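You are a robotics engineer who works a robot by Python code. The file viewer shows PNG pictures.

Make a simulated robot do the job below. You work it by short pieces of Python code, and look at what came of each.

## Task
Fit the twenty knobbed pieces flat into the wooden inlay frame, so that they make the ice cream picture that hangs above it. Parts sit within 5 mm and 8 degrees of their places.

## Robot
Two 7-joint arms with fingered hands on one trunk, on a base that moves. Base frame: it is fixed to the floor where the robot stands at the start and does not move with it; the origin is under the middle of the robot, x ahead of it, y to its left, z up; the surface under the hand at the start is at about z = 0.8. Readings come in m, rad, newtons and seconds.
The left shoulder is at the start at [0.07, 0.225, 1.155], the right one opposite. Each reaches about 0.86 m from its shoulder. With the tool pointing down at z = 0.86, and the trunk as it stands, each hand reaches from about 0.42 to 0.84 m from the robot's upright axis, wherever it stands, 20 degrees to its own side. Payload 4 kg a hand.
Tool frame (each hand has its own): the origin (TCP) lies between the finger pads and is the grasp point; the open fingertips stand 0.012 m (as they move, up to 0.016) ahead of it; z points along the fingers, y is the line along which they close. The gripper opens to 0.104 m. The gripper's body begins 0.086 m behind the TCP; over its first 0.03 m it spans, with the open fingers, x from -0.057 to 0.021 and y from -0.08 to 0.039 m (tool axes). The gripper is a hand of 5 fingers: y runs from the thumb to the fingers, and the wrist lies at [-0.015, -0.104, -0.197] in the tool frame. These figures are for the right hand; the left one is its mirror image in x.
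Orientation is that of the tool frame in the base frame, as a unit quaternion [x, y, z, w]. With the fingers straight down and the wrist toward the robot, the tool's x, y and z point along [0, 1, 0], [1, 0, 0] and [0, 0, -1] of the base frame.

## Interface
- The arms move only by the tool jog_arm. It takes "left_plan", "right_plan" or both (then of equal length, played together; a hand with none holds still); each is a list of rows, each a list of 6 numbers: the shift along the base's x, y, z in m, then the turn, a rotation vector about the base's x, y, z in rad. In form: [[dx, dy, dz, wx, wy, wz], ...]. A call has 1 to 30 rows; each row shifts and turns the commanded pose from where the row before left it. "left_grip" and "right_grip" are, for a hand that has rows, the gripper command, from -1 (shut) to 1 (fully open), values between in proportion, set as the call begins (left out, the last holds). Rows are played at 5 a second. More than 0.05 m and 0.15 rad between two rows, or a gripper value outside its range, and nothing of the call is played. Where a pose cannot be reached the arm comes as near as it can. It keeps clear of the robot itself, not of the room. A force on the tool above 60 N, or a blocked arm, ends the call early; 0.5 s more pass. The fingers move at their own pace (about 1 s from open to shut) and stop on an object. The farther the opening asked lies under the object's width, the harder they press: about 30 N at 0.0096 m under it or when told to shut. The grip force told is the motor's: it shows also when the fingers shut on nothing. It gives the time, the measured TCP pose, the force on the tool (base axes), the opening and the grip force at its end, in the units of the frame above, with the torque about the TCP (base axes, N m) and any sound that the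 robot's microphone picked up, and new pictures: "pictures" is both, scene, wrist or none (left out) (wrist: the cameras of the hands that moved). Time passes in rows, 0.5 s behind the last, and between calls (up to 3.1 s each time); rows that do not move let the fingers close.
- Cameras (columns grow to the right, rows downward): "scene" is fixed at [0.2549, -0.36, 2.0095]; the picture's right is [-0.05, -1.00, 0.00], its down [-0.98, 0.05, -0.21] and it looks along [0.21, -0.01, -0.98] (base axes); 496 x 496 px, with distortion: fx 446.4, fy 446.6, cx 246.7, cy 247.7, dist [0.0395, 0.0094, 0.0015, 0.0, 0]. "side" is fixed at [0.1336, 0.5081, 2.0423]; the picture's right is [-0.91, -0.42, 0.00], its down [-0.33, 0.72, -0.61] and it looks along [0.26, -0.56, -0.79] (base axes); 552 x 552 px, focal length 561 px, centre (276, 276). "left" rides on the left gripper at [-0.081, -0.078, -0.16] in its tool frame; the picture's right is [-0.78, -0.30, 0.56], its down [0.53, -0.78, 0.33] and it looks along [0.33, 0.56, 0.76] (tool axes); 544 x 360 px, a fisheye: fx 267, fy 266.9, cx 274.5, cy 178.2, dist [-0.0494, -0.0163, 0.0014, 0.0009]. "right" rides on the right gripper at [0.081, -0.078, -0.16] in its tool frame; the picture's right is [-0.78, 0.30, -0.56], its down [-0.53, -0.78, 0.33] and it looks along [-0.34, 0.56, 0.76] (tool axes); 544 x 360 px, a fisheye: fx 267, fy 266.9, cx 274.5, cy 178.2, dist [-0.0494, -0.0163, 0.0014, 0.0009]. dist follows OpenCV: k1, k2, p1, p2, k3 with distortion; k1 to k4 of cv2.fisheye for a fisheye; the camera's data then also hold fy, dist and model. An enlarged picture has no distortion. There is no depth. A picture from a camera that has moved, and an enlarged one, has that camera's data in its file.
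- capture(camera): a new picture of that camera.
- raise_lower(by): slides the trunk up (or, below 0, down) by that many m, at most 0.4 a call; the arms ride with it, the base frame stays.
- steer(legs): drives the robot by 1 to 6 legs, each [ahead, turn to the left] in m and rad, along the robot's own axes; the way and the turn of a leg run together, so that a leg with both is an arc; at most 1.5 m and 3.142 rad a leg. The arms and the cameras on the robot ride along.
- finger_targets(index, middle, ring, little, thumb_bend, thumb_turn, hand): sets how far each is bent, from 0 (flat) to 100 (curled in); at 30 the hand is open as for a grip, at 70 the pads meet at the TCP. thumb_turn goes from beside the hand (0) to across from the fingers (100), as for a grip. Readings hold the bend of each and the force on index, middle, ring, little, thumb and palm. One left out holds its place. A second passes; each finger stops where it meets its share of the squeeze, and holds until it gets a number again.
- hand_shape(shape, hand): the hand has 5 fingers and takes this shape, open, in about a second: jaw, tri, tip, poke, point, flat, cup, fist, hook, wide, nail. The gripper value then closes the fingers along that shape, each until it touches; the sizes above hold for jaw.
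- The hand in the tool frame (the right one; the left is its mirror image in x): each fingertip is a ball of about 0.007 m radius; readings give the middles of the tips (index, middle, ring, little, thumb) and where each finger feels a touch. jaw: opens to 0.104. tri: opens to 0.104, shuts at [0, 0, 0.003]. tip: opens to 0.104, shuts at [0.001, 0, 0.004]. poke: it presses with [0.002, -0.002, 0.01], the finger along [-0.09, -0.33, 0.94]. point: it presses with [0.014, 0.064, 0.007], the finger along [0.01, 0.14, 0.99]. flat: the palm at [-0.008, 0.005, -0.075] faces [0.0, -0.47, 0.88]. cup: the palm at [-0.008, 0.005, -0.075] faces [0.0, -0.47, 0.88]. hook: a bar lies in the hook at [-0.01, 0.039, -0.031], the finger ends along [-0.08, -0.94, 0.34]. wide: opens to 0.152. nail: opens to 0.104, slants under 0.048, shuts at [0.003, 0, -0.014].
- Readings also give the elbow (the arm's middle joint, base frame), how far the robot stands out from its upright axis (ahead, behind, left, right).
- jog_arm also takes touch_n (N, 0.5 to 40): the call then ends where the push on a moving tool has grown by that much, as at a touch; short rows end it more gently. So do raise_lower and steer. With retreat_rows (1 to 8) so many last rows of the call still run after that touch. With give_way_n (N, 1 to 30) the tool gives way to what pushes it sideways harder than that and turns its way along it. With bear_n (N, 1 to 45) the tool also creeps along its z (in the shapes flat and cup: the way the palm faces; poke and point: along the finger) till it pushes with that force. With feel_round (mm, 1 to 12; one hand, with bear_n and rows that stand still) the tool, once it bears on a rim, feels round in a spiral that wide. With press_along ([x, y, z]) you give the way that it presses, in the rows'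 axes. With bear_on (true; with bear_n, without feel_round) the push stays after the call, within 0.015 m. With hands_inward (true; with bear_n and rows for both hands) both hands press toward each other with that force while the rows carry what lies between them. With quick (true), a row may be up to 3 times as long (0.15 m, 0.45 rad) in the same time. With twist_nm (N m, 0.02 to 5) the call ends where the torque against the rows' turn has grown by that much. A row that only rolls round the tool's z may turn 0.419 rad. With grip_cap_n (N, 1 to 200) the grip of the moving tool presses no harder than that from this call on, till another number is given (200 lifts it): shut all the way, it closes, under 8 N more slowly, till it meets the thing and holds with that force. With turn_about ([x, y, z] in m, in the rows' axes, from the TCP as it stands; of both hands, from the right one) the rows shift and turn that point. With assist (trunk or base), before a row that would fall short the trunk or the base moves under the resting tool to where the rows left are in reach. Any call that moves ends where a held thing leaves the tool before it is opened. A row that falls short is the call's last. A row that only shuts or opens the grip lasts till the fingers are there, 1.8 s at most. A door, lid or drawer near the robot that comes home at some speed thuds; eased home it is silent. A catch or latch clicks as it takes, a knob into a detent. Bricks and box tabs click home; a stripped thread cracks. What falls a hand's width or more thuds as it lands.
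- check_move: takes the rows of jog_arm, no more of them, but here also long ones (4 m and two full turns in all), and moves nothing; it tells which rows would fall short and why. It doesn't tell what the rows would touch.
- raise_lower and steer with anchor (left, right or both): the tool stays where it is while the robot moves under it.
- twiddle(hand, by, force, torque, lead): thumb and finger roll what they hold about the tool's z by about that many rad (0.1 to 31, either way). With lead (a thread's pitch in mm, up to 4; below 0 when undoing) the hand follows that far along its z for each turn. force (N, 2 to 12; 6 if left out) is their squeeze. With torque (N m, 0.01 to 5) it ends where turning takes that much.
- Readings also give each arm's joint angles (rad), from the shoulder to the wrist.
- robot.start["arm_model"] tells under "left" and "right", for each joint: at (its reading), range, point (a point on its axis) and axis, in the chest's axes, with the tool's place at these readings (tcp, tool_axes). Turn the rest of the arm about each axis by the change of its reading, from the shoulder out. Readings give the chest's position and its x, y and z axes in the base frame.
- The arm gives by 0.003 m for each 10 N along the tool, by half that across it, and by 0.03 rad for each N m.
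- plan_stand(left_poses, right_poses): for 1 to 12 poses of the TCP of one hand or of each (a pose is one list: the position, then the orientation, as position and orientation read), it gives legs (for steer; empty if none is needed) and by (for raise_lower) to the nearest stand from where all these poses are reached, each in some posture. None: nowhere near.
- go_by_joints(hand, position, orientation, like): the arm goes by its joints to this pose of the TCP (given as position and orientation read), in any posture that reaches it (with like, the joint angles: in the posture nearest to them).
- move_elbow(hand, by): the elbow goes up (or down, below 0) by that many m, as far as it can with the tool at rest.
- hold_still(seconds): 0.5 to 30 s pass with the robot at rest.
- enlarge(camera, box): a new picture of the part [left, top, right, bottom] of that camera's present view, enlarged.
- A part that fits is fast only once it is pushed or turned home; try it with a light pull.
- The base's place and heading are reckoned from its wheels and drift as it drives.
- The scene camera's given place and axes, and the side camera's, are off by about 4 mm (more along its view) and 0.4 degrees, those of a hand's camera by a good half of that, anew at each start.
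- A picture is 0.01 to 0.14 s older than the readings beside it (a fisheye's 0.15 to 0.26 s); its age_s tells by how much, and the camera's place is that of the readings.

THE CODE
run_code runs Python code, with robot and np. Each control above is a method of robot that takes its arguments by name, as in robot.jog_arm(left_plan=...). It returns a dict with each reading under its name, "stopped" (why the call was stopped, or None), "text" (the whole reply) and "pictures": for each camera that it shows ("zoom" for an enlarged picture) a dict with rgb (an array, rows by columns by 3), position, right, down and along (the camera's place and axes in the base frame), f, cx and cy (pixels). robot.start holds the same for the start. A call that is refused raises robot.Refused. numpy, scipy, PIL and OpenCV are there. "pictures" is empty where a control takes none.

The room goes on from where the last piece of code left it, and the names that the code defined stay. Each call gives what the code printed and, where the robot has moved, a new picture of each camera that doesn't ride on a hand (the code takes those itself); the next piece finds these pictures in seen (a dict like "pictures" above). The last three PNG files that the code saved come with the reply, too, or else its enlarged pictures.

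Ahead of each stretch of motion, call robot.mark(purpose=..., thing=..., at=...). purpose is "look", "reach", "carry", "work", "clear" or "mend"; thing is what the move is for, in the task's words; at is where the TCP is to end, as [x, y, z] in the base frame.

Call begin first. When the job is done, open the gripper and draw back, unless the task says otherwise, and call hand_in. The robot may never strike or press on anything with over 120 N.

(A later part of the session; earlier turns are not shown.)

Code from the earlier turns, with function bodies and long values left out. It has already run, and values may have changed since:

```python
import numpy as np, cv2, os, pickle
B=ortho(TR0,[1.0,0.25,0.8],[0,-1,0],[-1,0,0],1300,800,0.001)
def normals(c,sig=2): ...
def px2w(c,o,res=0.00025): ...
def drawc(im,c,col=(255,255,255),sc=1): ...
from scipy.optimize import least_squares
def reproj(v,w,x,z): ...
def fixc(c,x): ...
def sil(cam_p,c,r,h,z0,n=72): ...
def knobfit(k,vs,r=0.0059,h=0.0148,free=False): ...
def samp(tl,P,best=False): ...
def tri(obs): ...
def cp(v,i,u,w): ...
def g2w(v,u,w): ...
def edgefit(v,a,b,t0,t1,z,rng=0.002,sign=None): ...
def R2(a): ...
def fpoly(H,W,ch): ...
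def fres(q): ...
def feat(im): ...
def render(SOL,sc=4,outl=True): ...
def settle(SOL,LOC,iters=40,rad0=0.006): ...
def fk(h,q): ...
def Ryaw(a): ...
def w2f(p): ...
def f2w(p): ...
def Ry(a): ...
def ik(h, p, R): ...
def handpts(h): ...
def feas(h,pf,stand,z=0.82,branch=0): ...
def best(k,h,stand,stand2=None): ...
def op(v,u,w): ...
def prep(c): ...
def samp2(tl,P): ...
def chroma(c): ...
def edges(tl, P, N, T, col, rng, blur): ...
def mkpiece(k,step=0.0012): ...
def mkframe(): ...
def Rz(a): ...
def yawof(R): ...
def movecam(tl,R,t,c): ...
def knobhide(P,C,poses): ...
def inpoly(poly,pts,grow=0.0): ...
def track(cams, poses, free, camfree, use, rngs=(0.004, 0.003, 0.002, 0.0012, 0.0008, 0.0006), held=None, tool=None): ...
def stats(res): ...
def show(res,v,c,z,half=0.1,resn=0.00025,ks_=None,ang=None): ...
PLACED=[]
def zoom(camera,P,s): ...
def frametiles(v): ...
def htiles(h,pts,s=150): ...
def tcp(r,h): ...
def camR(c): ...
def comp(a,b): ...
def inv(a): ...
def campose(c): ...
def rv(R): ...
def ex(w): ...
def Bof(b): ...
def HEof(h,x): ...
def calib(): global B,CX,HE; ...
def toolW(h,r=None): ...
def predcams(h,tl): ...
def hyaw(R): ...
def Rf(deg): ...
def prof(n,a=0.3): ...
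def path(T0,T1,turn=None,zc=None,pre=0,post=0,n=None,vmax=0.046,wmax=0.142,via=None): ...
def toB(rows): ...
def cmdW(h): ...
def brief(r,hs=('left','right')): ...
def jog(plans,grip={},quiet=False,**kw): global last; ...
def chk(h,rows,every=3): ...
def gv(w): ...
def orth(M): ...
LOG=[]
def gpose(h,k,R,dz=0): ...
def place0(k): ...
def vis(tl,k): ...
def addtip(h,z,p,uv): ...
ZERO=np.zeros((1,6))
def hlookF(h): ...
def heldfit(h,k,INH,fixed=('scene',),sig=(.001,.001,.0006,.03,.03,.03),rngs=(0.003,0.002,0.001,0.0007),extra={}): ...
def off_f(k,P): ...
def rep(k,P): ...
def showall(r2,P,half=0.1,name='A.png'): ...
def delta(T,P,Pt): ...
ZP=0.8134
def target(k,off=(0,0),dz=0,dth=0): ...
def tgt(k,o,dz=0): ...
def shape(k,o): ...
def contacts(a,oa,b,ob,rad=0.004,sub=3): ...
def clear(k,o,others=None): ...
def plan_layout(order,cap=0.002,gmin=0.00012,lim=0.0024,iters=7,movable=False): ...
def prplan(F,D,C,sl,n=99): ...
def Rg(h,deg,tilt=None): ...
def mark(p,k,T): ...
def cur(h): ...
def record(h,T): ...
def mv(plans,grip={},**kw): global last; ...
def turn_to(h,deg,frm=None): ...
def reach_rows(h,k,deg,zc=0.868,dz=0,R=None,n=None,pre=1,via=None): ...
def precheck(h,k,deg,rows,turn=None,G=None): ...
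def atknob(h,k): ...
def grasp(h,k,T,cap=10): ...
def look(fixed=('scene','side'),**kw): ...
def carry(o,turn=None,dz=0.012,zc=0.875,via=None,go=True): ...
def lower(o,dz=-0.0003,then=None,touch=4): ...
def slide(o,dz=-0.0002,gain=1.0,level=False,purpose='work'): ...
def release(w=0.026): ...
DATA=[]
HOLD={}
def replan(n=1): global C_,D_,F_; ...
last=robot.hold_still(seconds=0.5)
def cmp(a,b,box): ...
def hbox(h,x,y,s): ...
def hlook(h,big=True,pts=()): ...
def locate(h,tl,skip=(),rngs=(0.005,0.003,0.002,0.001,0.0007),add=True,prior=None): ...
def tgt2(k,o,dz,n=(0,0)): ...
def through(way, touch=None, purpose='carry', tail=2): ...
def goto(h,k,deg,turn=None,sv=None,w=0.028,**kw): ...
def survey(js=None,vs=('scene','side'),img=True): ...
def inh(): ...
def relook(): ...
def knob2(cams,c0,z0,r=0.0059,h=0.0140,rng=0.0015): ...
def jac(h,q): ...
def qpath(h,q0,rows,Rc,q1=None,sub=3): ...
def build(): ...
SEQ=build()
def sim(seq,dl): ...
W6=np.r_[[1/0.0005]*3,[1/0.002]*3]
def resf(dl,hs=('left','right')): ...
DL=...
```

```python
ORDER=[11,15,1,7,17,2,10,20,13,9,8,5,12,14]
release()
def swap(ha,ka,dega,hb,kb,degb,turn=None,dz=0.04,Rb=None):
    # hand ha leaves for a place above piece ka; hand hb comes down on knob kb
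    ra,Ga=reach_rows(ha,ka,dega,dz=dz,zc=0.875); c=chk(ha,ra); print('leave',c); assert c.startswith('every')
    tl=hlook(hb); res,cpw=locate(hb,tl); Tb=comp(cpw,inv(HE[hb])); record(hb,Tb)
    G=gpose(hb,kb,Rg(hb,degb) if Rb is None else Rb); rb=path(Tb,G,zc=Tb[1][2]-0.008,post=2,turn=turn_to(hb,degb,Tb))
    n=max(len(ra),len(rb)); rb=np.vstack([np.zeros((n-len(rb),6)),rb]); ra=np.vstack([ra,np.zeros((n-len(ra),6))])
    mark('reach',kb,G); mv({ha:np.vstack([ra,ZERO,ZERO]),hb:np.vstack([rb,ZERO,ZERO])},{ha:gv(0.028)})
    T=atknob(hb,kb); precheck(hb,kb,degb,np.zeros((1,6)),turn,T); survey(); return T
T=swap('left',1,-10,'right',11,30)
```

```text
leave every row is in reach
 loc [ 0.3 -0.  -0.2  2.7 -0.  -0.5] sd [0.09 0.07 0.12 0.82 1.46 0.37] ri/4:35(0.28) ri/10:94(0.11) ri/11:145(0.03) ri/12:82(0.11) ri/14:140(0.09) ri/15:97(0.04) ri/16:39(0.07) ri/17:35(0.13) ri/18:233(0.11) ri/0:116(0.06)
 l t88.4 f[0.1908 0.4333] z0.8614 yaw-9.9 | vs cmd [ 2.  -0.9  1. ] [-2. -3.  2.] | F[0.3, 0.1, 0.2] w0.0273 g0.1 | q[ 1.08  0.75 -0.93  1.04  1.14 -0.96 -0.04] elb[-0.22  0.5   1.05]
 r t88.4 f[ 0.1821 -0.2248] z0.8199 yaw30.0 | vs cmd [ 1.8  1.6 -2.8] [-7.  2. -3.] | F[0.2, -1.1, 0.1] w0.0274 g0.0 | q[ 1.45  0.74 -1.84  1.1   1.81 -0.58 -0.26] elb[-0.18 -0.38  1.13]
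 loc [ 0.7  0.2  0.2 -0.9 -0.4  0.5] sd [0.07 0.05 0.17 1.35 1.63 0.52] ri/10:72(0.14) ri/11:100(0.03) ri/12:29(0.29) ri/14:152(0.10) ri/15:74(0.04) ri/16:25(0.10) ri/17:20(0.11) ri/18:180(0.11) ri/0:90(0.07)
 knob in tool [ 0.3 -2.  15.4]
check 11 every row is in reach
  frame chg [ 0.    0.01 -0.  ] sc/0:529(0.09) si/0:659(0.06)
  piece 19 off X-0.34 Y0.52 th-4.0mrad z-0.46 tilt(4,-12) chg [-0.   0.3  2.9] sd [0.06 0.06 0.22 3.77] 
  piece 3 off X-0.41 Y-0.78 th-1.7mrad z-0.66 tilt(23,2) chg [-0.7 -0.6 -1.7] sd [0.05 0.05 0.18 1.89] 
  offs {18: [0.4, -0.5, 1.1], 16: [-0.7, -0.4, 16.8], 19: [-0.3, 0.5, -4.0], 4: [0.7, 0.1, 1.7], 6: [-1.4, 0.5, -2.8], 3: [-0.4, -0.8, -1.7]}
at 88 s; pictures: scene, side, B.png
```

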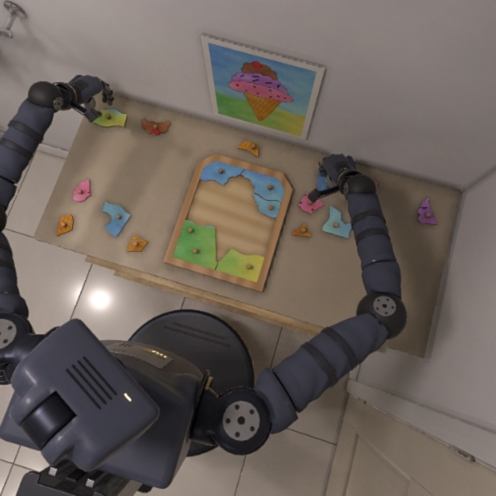

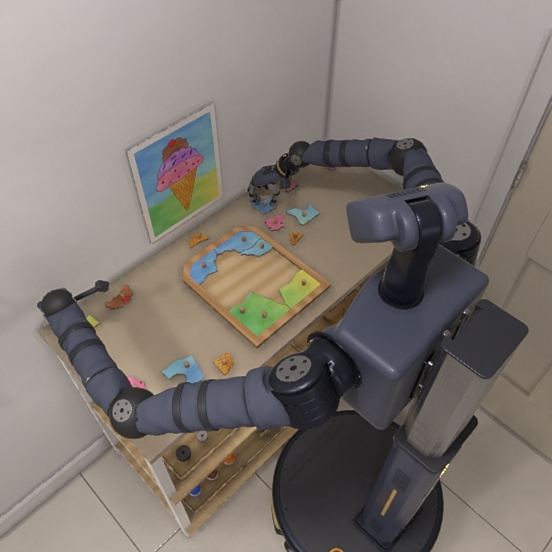

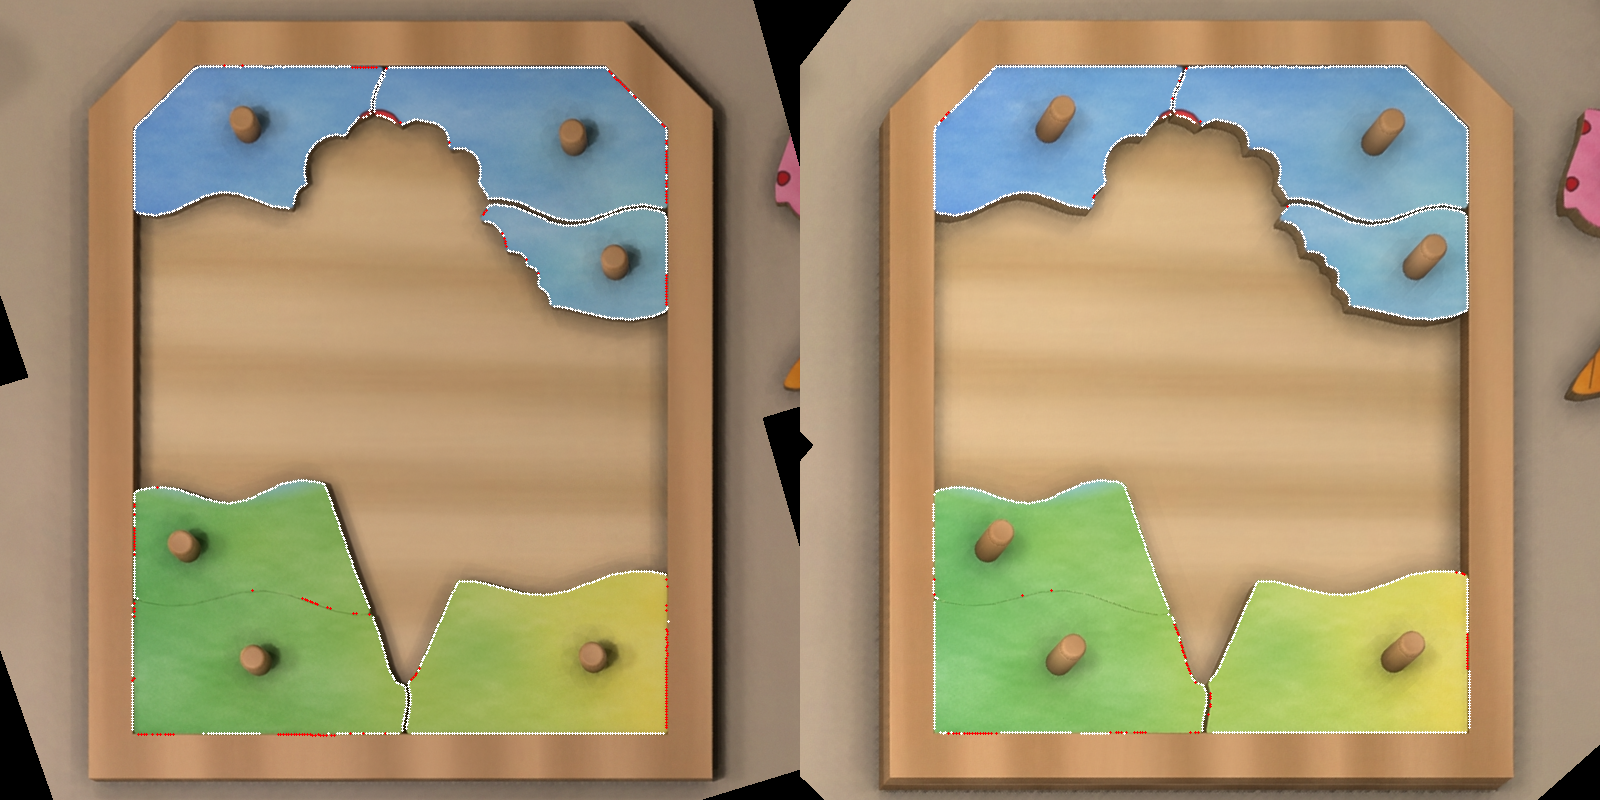

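```python
src=open('lib6.py').read().replace("    if np.linalg.norm(d[:2])<0.0012: d[:2]=0\n","    e=T[0].T@d\n    if abs(e[0])<0.0014 and abs(e[1])<0.003: d[:2]=0\n    else: d[:2]*=0.8\n").replace("def grasp(h,k,T,cap=5)","def grasp(h,k,T,cap=7)").replace("Image.fromarray(show(r2,h,P[1],P[1][2],0.08,0.0004)).save('C.png')","pass")
open('lib6.py','w').write(src); exec(src)
SAG={'left':0.015,'right':0.015}
replan()
grasp('right',11,T)
if carry(D_[11],dz=0.013): look()
inh()
```

```text
11 final [0.7 0.4 0. ] drop [-1.  -1.5  0. ] clear 2.00
 clearances {11: 2.0, 15: 2.0, 1: 0.4, 7: 1.5, 17: 2.0, 2: 1.2, 10: 2.0, 20: 2.0, 13: 2.0, 9: 2.0, 8: 1.8, 5: 1.3, 12: 1.1, 14: 1.1} slack 0.00
 r t90.1 f[ 0.182 -0.225] z0.8199 yaw30.0 | vs cmd [ 1.7  1.5 -2.8] [-7.  2. -3.] | F[0.0, 0.2, -0.6] w0.0029 g6.7 | q[ 1.45  0.74 -1.84  1.1   1.81 -0.58 -0.26] elb[-0.18 -0.38  1.12]
 fingers [3.3, 4.1, 0.0, 0.0, 6.1, 0.0]
 loc [-0.3 -0.   0.1  0.5 -0.4  0.2] sd [0.07 0.05 0.17 1.15 1.38 0.47] ri/10:58(0.17) ri/12:30(0.31) ri/14:153(0.10) ri/15:75(0.04) ri/16:28(0.08) ri/17:20(0.15) ri/18:181(0.08) ri/0:91(0.12)
 piece moved [ 3.9 -0.9  0.1 -1.2  3.2  5.4] ri/11:94(0.04) in tool [-1.3  2.  15.5]
16 every row is in reach
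 r t94.1 f[0.0592 0.0952] z0.8417 yaw-53.2 | vs cmd [ 2.9  1.9 -1.8] [1. 6. 2.] | F[0.1, 0.6, -0.9] w0.0026 g6.5 | q[ 1.43 -0.1  -1.77  1.18  0.99 -1.78  2.25] elb[-0.12 -0.12  1.11]
 fingers [4.0, 5.3, 0.0, 0.0, 6.4, 0.0]
 loc [-0.8 -0.3 -0.5 -0.1 -0.9 -0.7] sd [0.12 0.11 0.16 0.9  1.41 0.81] ri/4:208(0.10) ri/6:77(0.17) ri/10:92(0.08) ri/18:180(0.06) ri/0:201(0.08)
 held [ 0.24  0.16 -0.04  9.81 -2.83  9.38] sd [ 0.14  0.17  0.4  13.17 13.9   7.45] ri/11:82(0.16) sc/11:12(0.06) si/11:84(0.10)
 tool err [-0.49  0.29 -0.71] [ 3.7 -3.7  7.2]
piece 11 off X-1.25 Y-0.93 th16.5mrad z11.24 tilt(-12,-2) clear {0: 1.13, 4: 2.08}
in hand [-1.   1.9 15.5] [   -8.    17. -1000.] [[0.0089, 0.0073, 0.0044], [-0.0077, 0.0102, 0.0041], [-0.0001, -0.0083, 0.0027]]
at 94 s; pictures: scene, side, A.png
```

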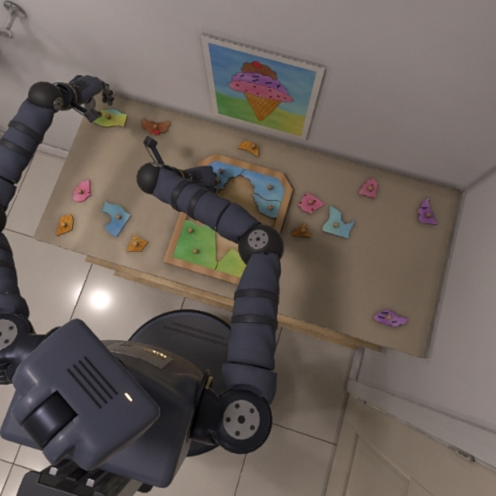

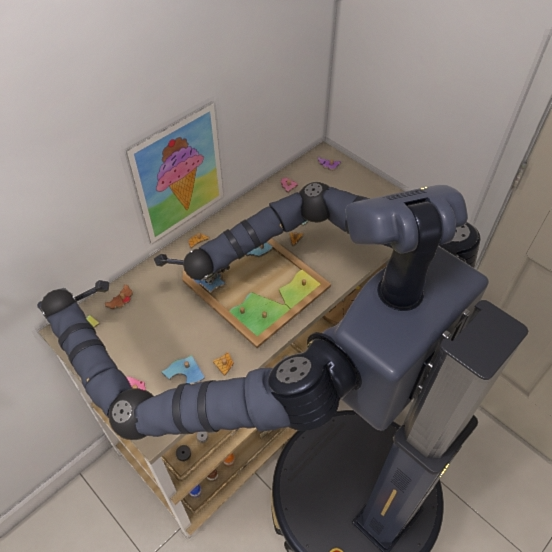

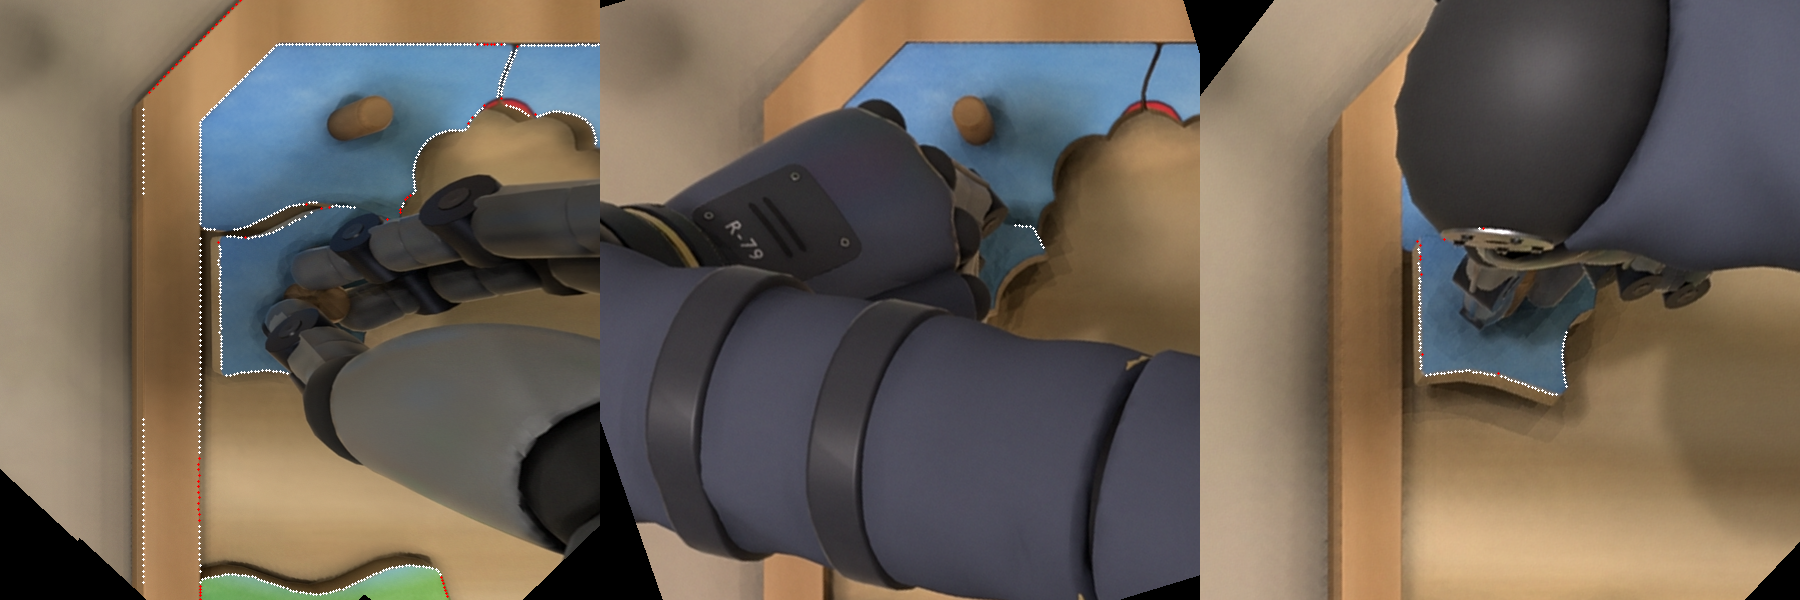

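```python
lib=r'''
def down(o,dz=0.0006,n=4):
    k=HOLD['k']; r=through([(tgt2(k,o,dz),n,'v')],touch=5); look(); P=HOLD['P']
    ok=P[1][2]-ZP<0.0022 and np.linalg.norm(P[0][:2,2])<0.045
    print(' DOWN ok' if ok else ' NOT DOWN'); return ok
def home(o,dz=-0.0001):
    k=HOLD['k']; P=HOLD['P']; HOLD['P']=(Rz(yawof(P[0])),P[1]) if np.linalg.norm(P[0][:2,2])<0.02 else P
    through([(tgt2(k,o,dz),2,'l')],purpose='work',grip_cap_n=2.5); look()
'''
open('lib9.py','w').write(lib); exec(lib)
if down([-0.0012,-0.0017,0]): home([0.0015,0.0005,0])
```

```text
r t95.5 f[0.0583 0.0933] z0.8298 yaw-54.3 | vs cmd [ 1.4  1.1 -2.1] [-1.  2.  1.] | F[-0.9, 0.4, 0.8] w0.0027 g7.3 | q[ 1.37 -0.1  -1.72  1.14  0.92 -1.8   2.22] elb[-0.12 -0.11  1.09]
 loc [-0.1  0.2 -0.1  1.6 -1.3  2.3] sd [0.09 0.11 0.15 0.82 1.28 0.77] ri/4:212(0.10) ri/6:61(0.15) ri/10:103(0.09) ri/18:183(0.06) ri/0:194(0.09)
 held [ 1.3000e-01  2.4000e-01 -6.0000e-02  8.1200e+00 -3.5500e+00 -1.0562e+02] sd [ 0.1   0.15  0.31 10.38  9.49  4.72] ri/11:89(0.06) sc/11:25(0.18) si/11:97(0.06)
 tool err [-0.45 -0.57 -0.91] [-1.9 -3.9 -0.6]
piece 11 off X-1.55 Y-2.03 th-106.2mrad z-1.36 tilt(-4,-7) clear {0: 0.31, 4: 0.14}
 DOWN ok
 r t96.4 f[0.0614 0.095 ] z0.8289 yaw-48.6 | vs cmd [ 1.5  0.4 -3.2] [-2.  1. -6.] | F[-0.9, -1.3, 0.8] w0.0024 g2.5 | q[ 1.35 -0.08 -1.68  1.18  0.84 -1.78  2.14] elb[-0.12 -0.12  1.08]
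 loc [ 0.8 -0.2 -0.7  0.9 -1.9 -0.3] sd [0.13 0.12 0.13 0.98 1.71 1.  ] ri/4:165(0.10) ri/6:56(0.08) ri/10:98(0.10) ri/18:151(0.07) ri/0:164(0.09)
 held [ -0.39  -0.52  -0.09   9.75 -15.78  12.33] sd [ 0.13  0.16  0.31  9.87 10.71  5.7 ] ri/11:87(0.06) sc/11:20(0.20) si/11:96(0.05)
 tool err [ 0.01  0.31 -0.01] [ 0.4  0.2 -7.3]
piece 11 off X1.30 Y0.19 th5.0mrad z-1.20 tilt(-15,-22) clear {0: 0.21, 4: 0.16}
at 96 s; pictures: scene, side, A.png
```

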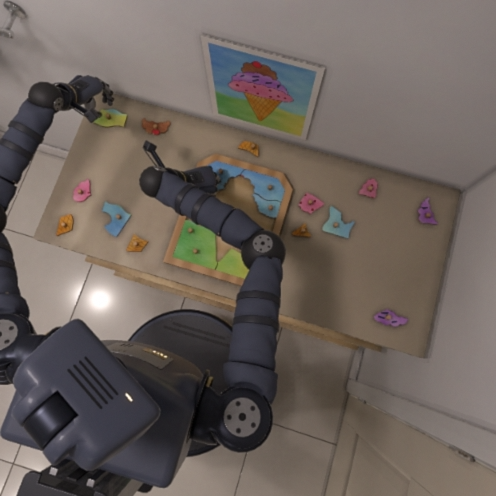

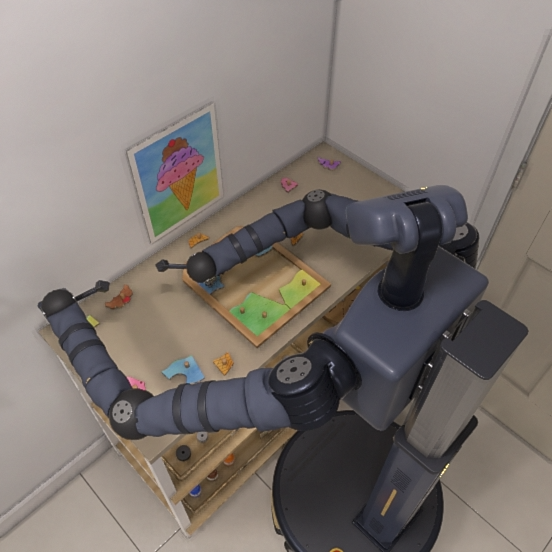

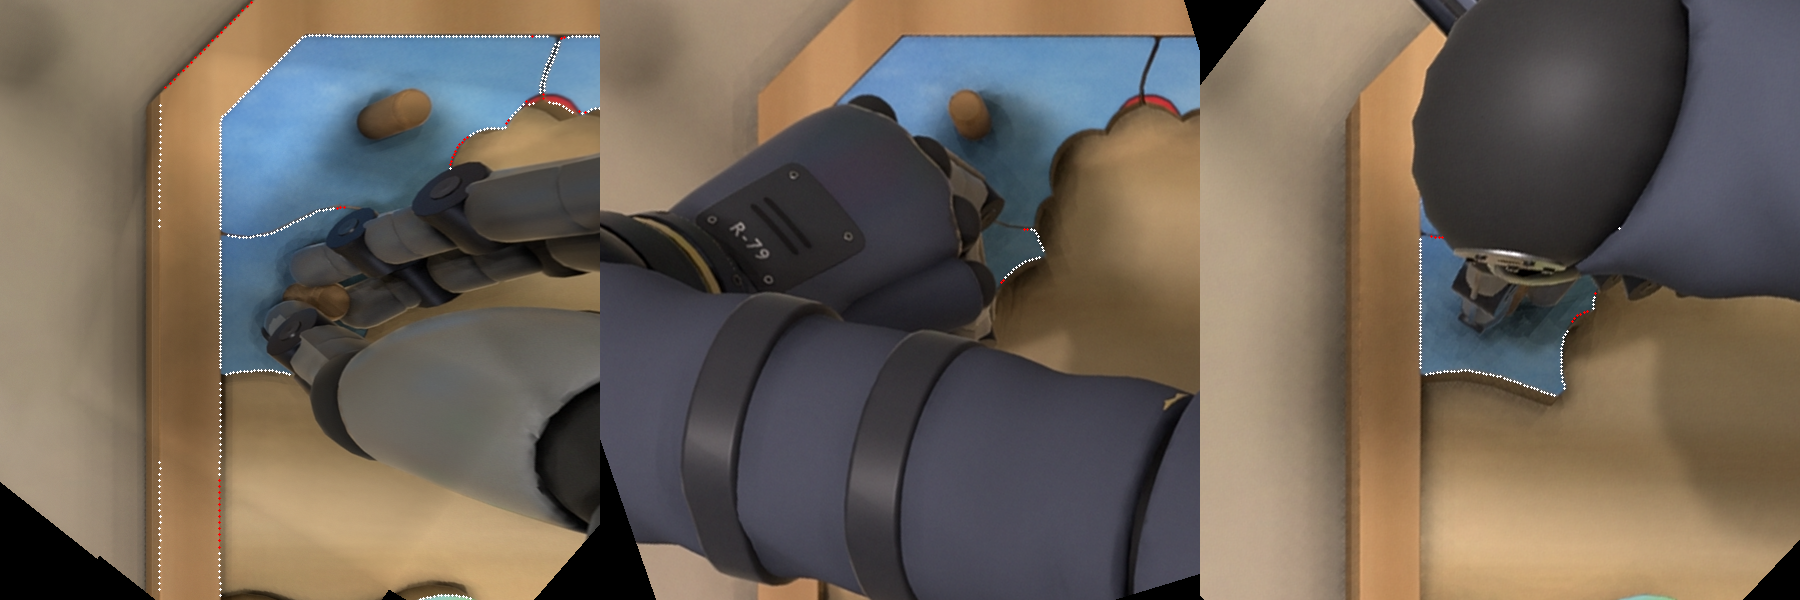

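```python
for r in LOG[-4:]: print(r['time'],[r['right_fingertips'][i] for i in(0,1,4)],r['right_bend'],r['right_finger forces'],r['right_grasp_force'],r['right_force'])
release()
T=goto('right',15,5)
```

```text
90.1 [[0.0089, 0.0073, 0.0044], [-0.0088, 0.0107, 0.0037], [0.0002, -0.0074, 0.0037]] [69.0, 67.0, 98.0, 99.0, 70.0, 100.0] [3.3, 4.1, 0.0, 0.0, 6.1, 0.0] 6.7 [0.0, 0.2, -0.6]
94.1 [[0.0089, 0.0073, 0.0044], [-0.0077, 0.0102, 0.0041], [-0.0001, -0.0083, 0.0027]] [70.0, 68.0, 100.0, 100.0, 69.0, 100.0] [4.0, 5.3, 0.0, 0.0, 6.4, 0.0] 6.5 [0.1, 0.6, -0.9]
95.5 [[0.0089, 0.0073, 0.0044], [-0.0082, 0.0089, 0.0045], [0.0012, -0.009, 0.0029]] [69.0, 69.0, 100.0, 100.0, 69.0, 100.0] [3.7, 5.0, 0.0, 0.1, 6.3, 0.1] 7.3 [-0.9, 0.4, 0.8]
96.4 [[0.0085, 0.0079, 0.0043], [-0.01, 0.0102, 0.0046], [0.0004, -0.0091, 0.0036]] [68.0, 68.0, 99.0, 100.0, 69.0, 100.0] [2.5, 4.1, 0.1, 0.1, 2.8, 0.1] 2.5 [-0.9, -1.3, 0.8]
check 15 every row is in reach
 r t101.1 f[ 0.065  -0.2792] z0.8193 yaw4.6 | vs cmd [-1.   2.7 -1.1] [-3.  0. -6.] | F[0.5, -0.1, 0.0] w0.0266 g0.0 | q[ 1.43  1.14 -1.83  1.74  0.9  -0.7   0.9 ] elb[-0.28 -0.46  1.13]
 loc [-0.1 -1.5 -1.2 -0.3  0.5  0.4] sd [0.1  0.09 0.18 2.09 1.84 1.05] ri/14:148(0.15) ri/15:110(0.04) ri/16:65(0.08) ri/17:108(0.05) ri/18:75(0.09) ri/0:91(0.06)
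 knob in tool [-1.7 -1.3 12.5]
  frame chg [-0.01  0.01  0.04] sc/0:502(0.10) si/0:648(0.05)
  piece 11 off X0.82 Y0.55 th-0.3mrad z-1.26 tilt(-1,0) chg [-0.5  0.4 -5.2] sd [0.05 0.05 0.16 3.43] 
  offs {18: [0.4, -0.5, 1.1], 16: [-0.7, -0.4, 16.8], 19: [-0.3, 0.5, -4.8], 4: [0.7, 0.1, -1.4], 6: [-1.4, 0.5, -2.8], 3: [-0.4, -0.8, -1.9], 11: [0.8, 0.5, -0.3]}
at 101 s; pictures: scene, side, B.png
```

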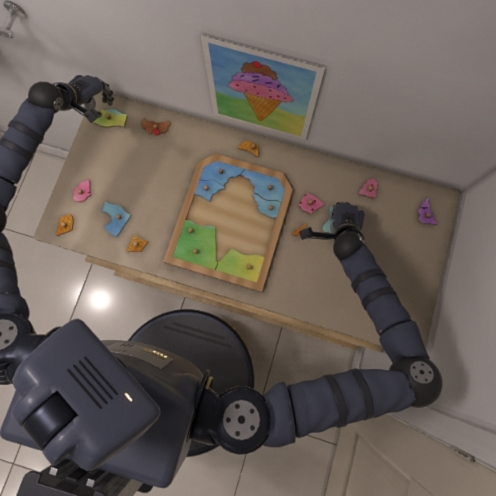

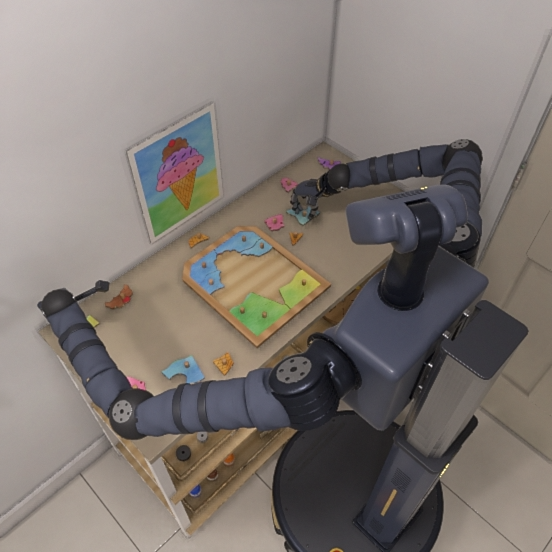

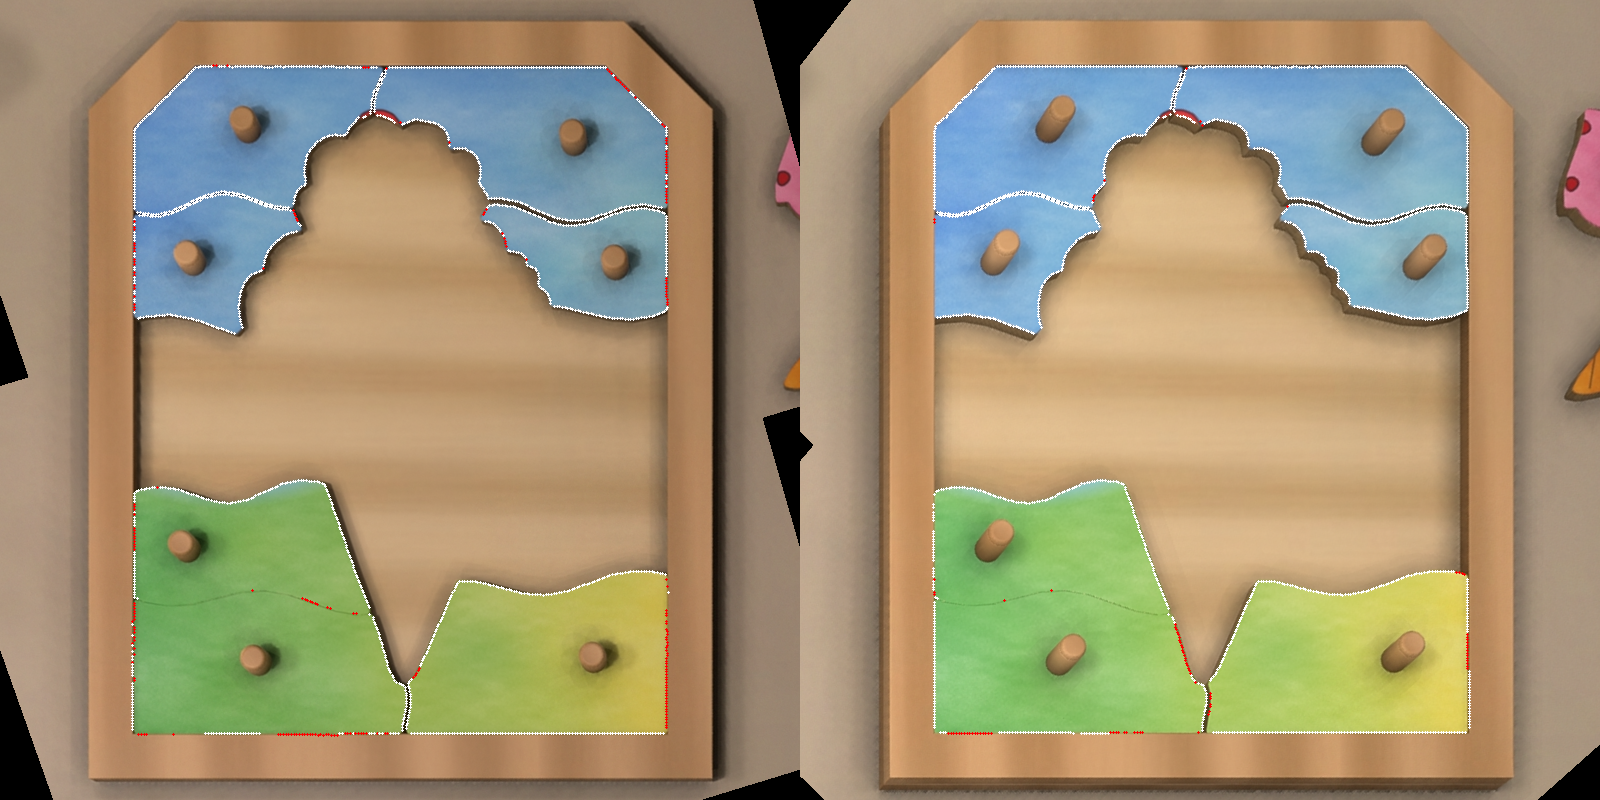

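```python
src=open('lib6.py').read().replace("def grasp(h,k,T,cap=7)","def grasp(h,k,T,cap=7,g=-1)").replace("{h:-1},grip_cap_n=cap)","{h:g},grip_cap_n=cap)")
open('lib6.py','w').write(src); exec(src)
grasp('right',15,T,cap=10,g=gv(0.0035)); print(last['right_fingertips'])
```

```text
r t103.0 f[ 0.0662 -0.2823] z0.8195 yaw4.6 | vs cmd [-0.1  0.3 -3. ] [-3.  0. -6.] | F[0.5, 0.9, -0.9] w0.0048 g4.7 | q[ 1.44  1.15 -1.83  1.74  0.91 -0.7   0.89] elb[-0.28 -0.46  1.13]
 fingers [2.9, 3.4, 0.0, 0.1, 4.8, 0.0]
 loc [-0.4 -1.3 -0.2 -1.6  0.8 -0.7] sd [0.1  0.07 0.21 1.35 1.4  0.83] ri/14:131(0.10) ri/16:56(0.12) ri/17:106(0.04) ri/18:68(0.08) ri/0:79(0.02)
 piece moved [ 1.1 -3.3  0.   0.9  1.2 33.5] ri/15:148(0.02) in tool [-2.   1.2 14.4]
[[0.0094, 0.0066, 0.0046], [-0.0088, 0.0098, 0.0034], [-0.024, -0.0064, -0.0631], [-0.0361, -0.008, -0.0688], [-0.0001, -0.0102, 0.0029]]
at 103 s; pictures: scene, side, 637_zoom.png, 638_zoom.png, 639_zoom.png
```

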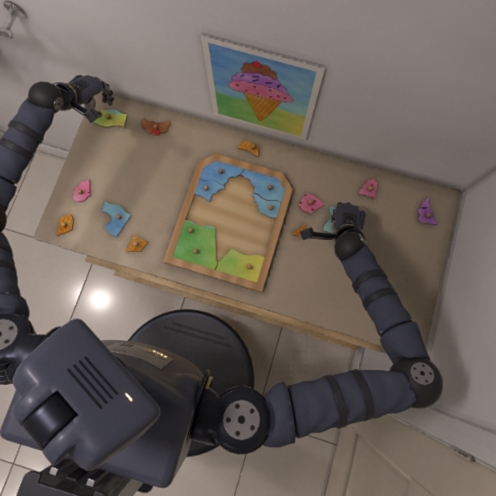

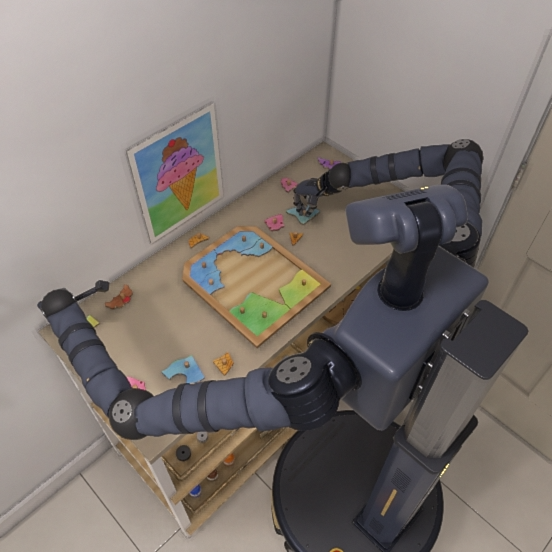

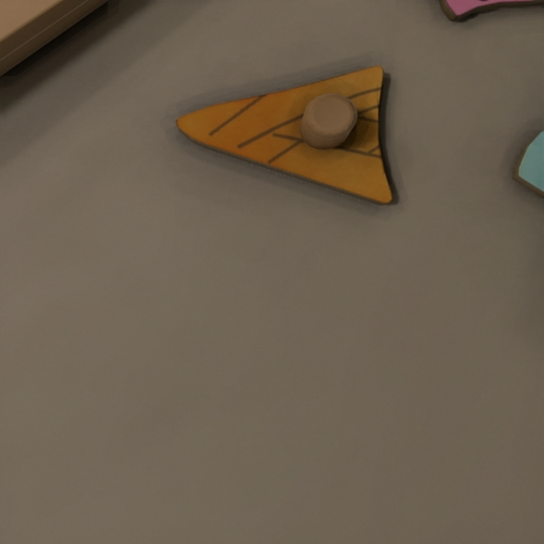

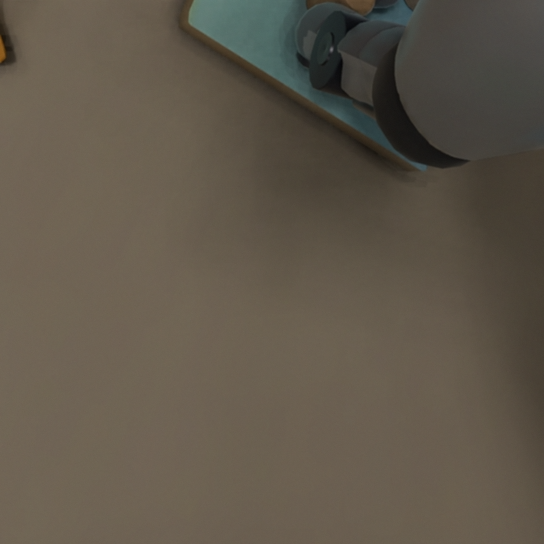

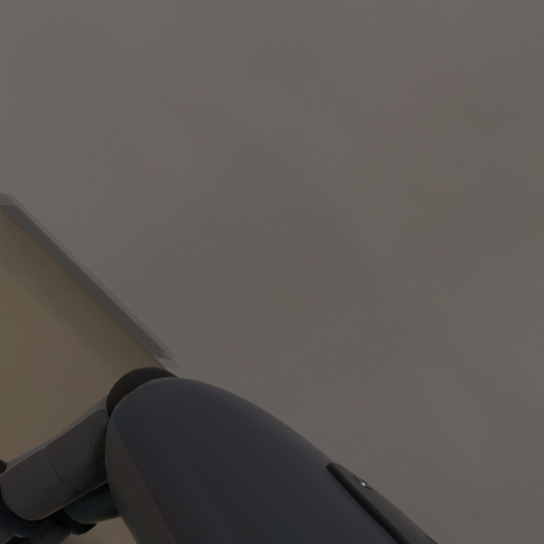

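```python
print(clear(15,np.array([-0.003,0.002,0])))
if carry(np.array([-0.003,0.002,0]),dz=0.013): look()
inh()
```

```text
{0: 2.44, 16: 2.71}
16 every row is in reach
 r t106.7 f[-0.0104 -0.0976] z0.8408 yaw93.8 | vs cmd [ 0.3 -1.6 -2.6] [-3. -3. -5.] | F[-0.3, -0.1, -0.1] w0.0047 g3.0 | q[ 1.38  0.88 -1.67  1.65  2.03 -0.93 -1.09] elb[-0.21 -0.41  1.11]
 fingers [1.7, 2.2, 0.0, 0.0, 2.3, 0.0]
 loc [-1.1 -0.2 -0.3 -2.3  1.6 -0.9] sd [0.1  0.07 0.12 0.63 1.07 0.49] ri/3:211(0.13) ri/6:154(0.07) ri/11:60(0.08) ri/14:18(0.28) ri/16:62(0.11) ri/17:56(0.12) ri/18:37(0.10) ri/19:176(0.13) ri/0:273(0.06)
 held [  0.06  -0.81   0.39 -22.42 -20.36   4.83] sd [0.1  0.09 0.21 6.51 7.97 3.33] ri/15:113(0.10) sc/15:116(0.06) si/15:156(0.10)
 tool err [-0.11 -0.85 -0.46] [-3.4  4.8 -2.8]
piece 15 off X-2.84 Y0.36 th2.3mrad z11.91 tilt(-21,2) clear {0: 0.76, 16: 2.71}
in hand [-2.3  0.5 14. ] [  19.   28. -999.] [[0.0094, 0.0066, 0.0046], [-0.0088, 0.0098, 0.0034], [0.0, -0.011, 0.0031]]
at 107 s; pictures: scene, side, A.png
```

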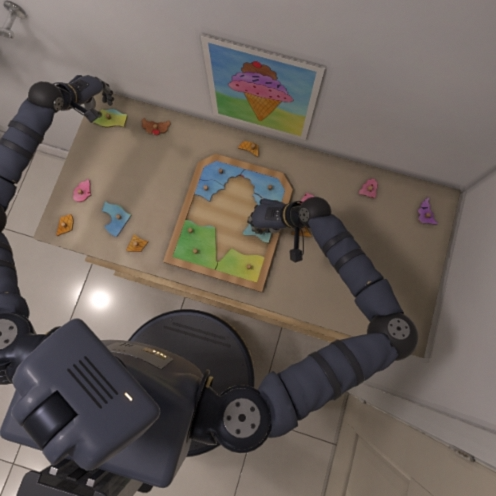

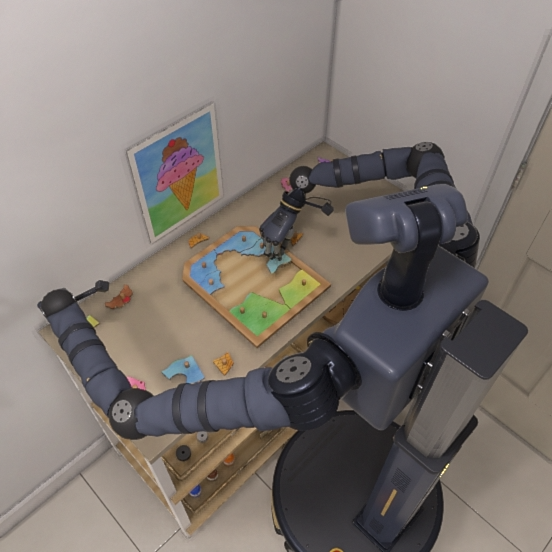

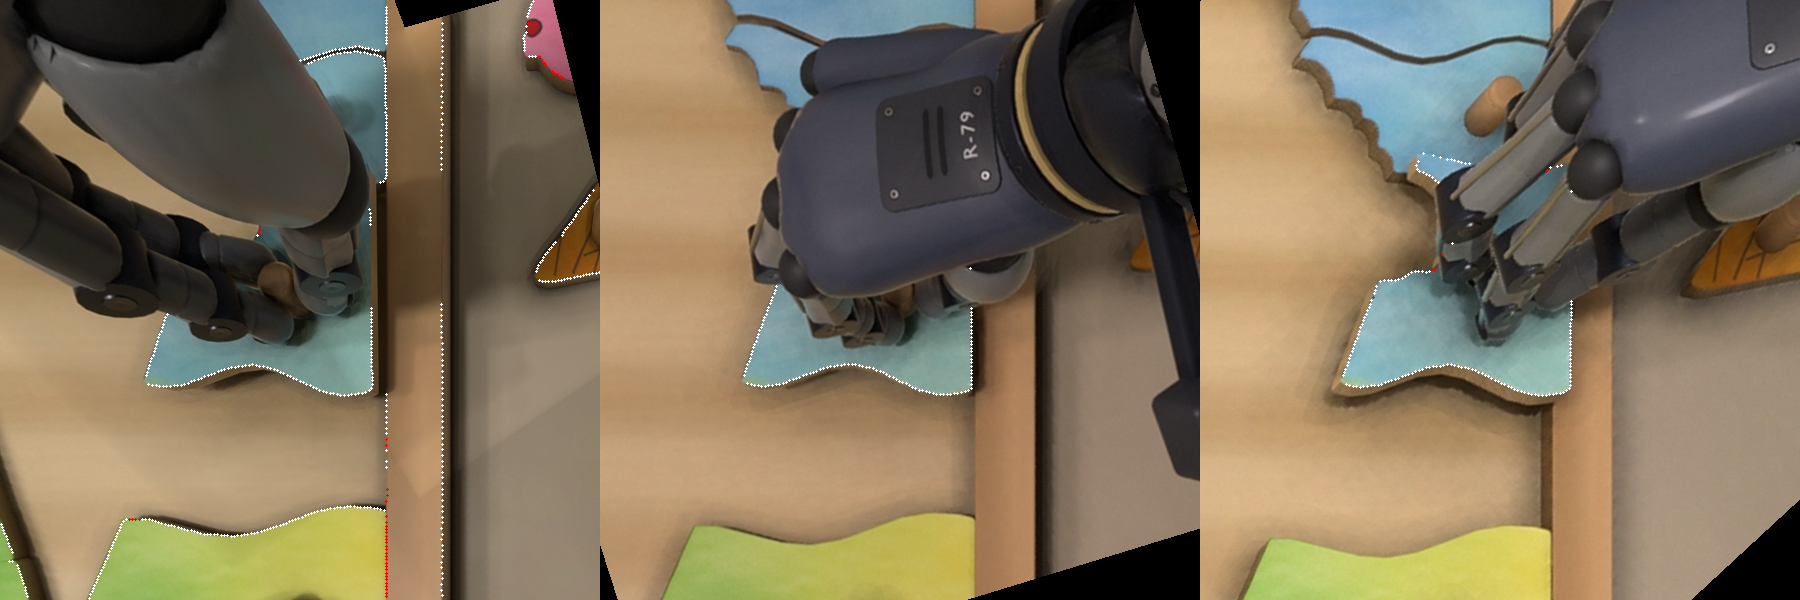

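```python
F_,D_,C_,sl=plan_layout([16]+[k for k in ORDER if k not in PLACED]); prplan(F_,D_,C_,sl,3)
if down([-0.003,0.0018,0]): home([0.0015,-0.0004,0])
inh()
```

```text
16 final [ 0.1 -0.4 -2.5] drop [-1.5  1.5 -2.5] clear 2.00
 15 final [-0.1 -0.3  0. ] drop [-1.6  1.5  0. ] clear 2.00
 1 final [-0.2 -0.3  0. ] drop [-0.2  0.3  0. ] clear 0.82
 clearances {16: 2.0, 15: 2.0, 1: 0.8, 7: 1.5, 17: 2.0, 2: 1.1, 10: 2.0, 20: 2.0, 13: 1.9, 9: 2.0, 8: 1.7, 5: 1.2, 12: 1.3, 14: 1.6} slack 0.00
 r t108.1 f[-0.01   -0.0944] z0.8287 yaw93.6 | vs cmd [ 1.2  0.  -2.5] [-4. -5. -4.] | F[0.2, -0.2, -0.9] w0.0047 g2.9 | q[ 1.38  0.85 -1.7   1.61  2.06 -0.92 -1.12] elb[-0.21 -0.4   1.11]
 loc [-1.1 -0.2 -0.2 -1.5  1.1 -0.6] sd [0.08 0.07 0.11 0.59 1.01 0.47] ri/3:212(0.12) ri/6:151(0.06) ri/11:60(0.09) ri/14:9(0.24) ri/16:60(0.11) ri/17:47(0.15) ri/18:29(0.06) ri/19:180(0.13) ri/0:285(0.05)
 held [ -0.11   0.     0.14  -5.95 -10.32  -0.77] sd [0.08 0.06 0.14 4.04 4.66 2.36] ri/15:131(0.03) sc/15:116(0.05) si/15:160(0.05)
 tool err [ 0.8   1.21 -0.15] [ 0.8 -2.7  2.1]
piece 15 off X-2.26 Y2.99 th1.4mrad z-0.40 tilt(-14,1) clear {0: 3.4, 16: 1.75}
 DOWN ok
 r t109.1 f[-0.0075 -0.0974] z0.8274 yaw93.6 | vs cmd [ 0.2  0.8 -3.1] [-4. -5. -3.] | F[0.4, -1.0, 0.2] w0.0048 g3.0 | q[ 1.38  0.85 -1.7   1.6   2.06 -0.93 -1.13] elb[-0.21 -0.4   1.11]
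 loc [-1.9  0.7 -0.4 -2.1  1.1 -1.3] sd [0.08 0.08 0.14 0.7  0.92 0.46] ri/3:214(0.14) ri/4:12(0.03) ri/6:153(0.05) ri/11:62(0.11) ri/14:10(0.29) ri/16:56(0.23) ri/17:52(0.11) ri/18:37(0.14) ri/19:179(0.13) ri/0:254(0.05)
 held [-0.13  0.    0.07  0.96  4.64  2.77] sd [0.09 0.08 0.15 4.42 5.56 2.81] ri/15:128(0.10) sc/15:113(0.13) si/15:147(0.04)
 tool err [-1.23  0.64  0.31] [ 0.2 -0.7  1.1]
piece 15 off X0.16 Y0.20 th3.9mrad z-0.72 tilt(-10,2) clear {0: 0.55, 16: -0.24}
in hand [-2.   0.4 13.8] [  26.   31. -999.] [[0.0094, 0.0066, 0.0046], [-0.0088, 0.0098, 0.0034], [0.0, -0.011, 0.0031]]
at 109 s; pictures: scene, side, A.png
```

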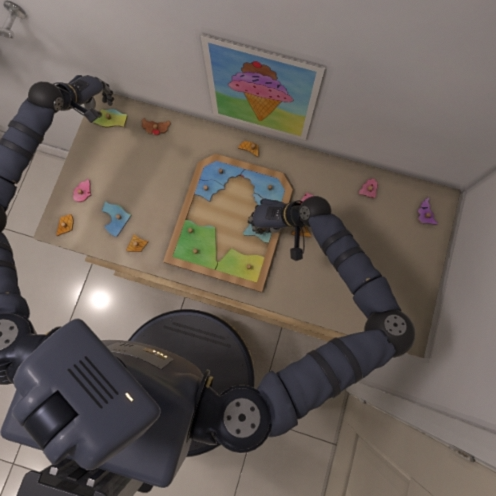

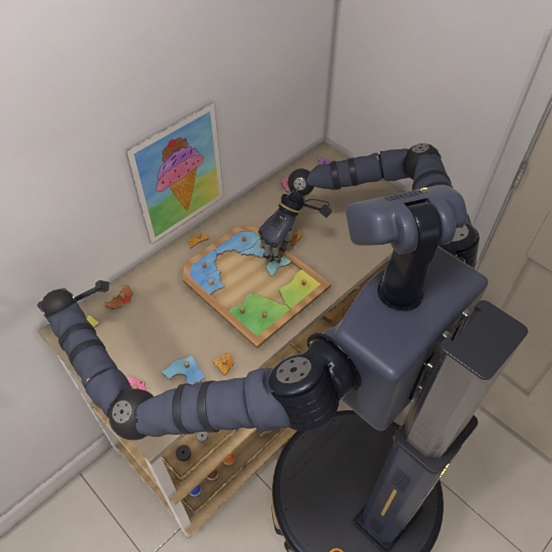

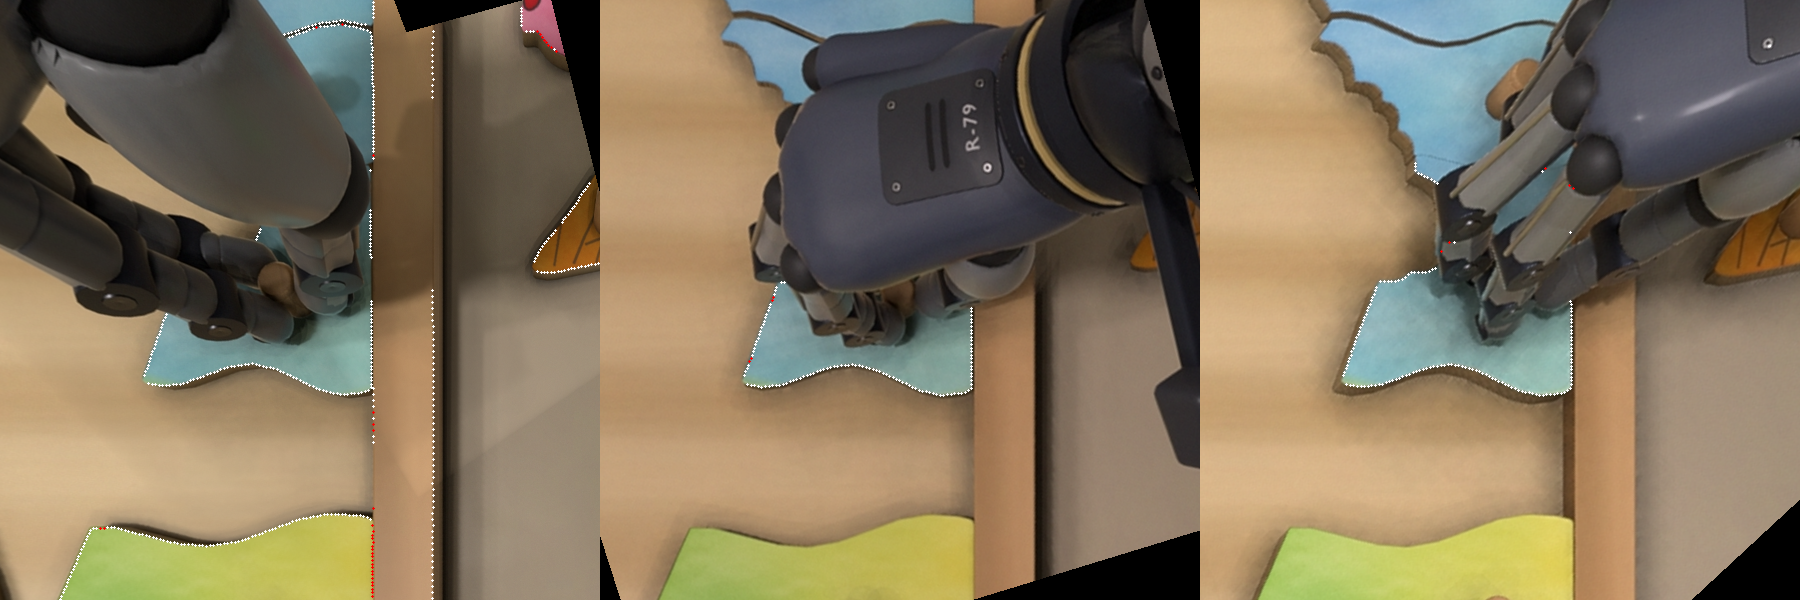

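```python
home([0.0016,-0.0004,0])
```

```text
r t110.0 f[-0.0059 -0.0973] z0.8275 yaw93.6 | vs cmd [ 0.6  1.4 -2.6] [-4. -5.  1.] | F[0.9, -0.2, 1.5] w0.0053 g2.0 | q[ 1.37  0.85 -1.7   1.59  2.06 -0.93 -1.13] elb[-0.2 -0.4  1.1]
 loc [-0.9 -0.2 -0.  -0.5  1.5 -0.6] sd [0.08 0.08 0.15 0.75 0.9  0.44] ri/3:214(0.13) ri/4:17(0.02) ri/6:149(0.07) ri/11:65(0.14) ri/14:17(0.25) ri/16:33(0.13) ri/17:54(0.10) ri/18:38(0.12) ri/19:181(0.12) ri/0:254(0.05)
 held [ 0.11 -0.03  0.55 -7.46 12.31  1.35] sd [0.11 0.11 0.23 5.91 7.34 3.44] ri/15:106(0.12) sc/15:116(0.10) si/15:140(0.16)
 tool err [ 0.31  0.07 -0.41] [0.3 0.2 4. ]
piece 15 off X2.01 Y-0.31 th5.4mrad z-0.97 tilt(-1,13) clear {0: 0.0, 16: -2.08}
at 110 s; pictures: scene, side, A.png
```

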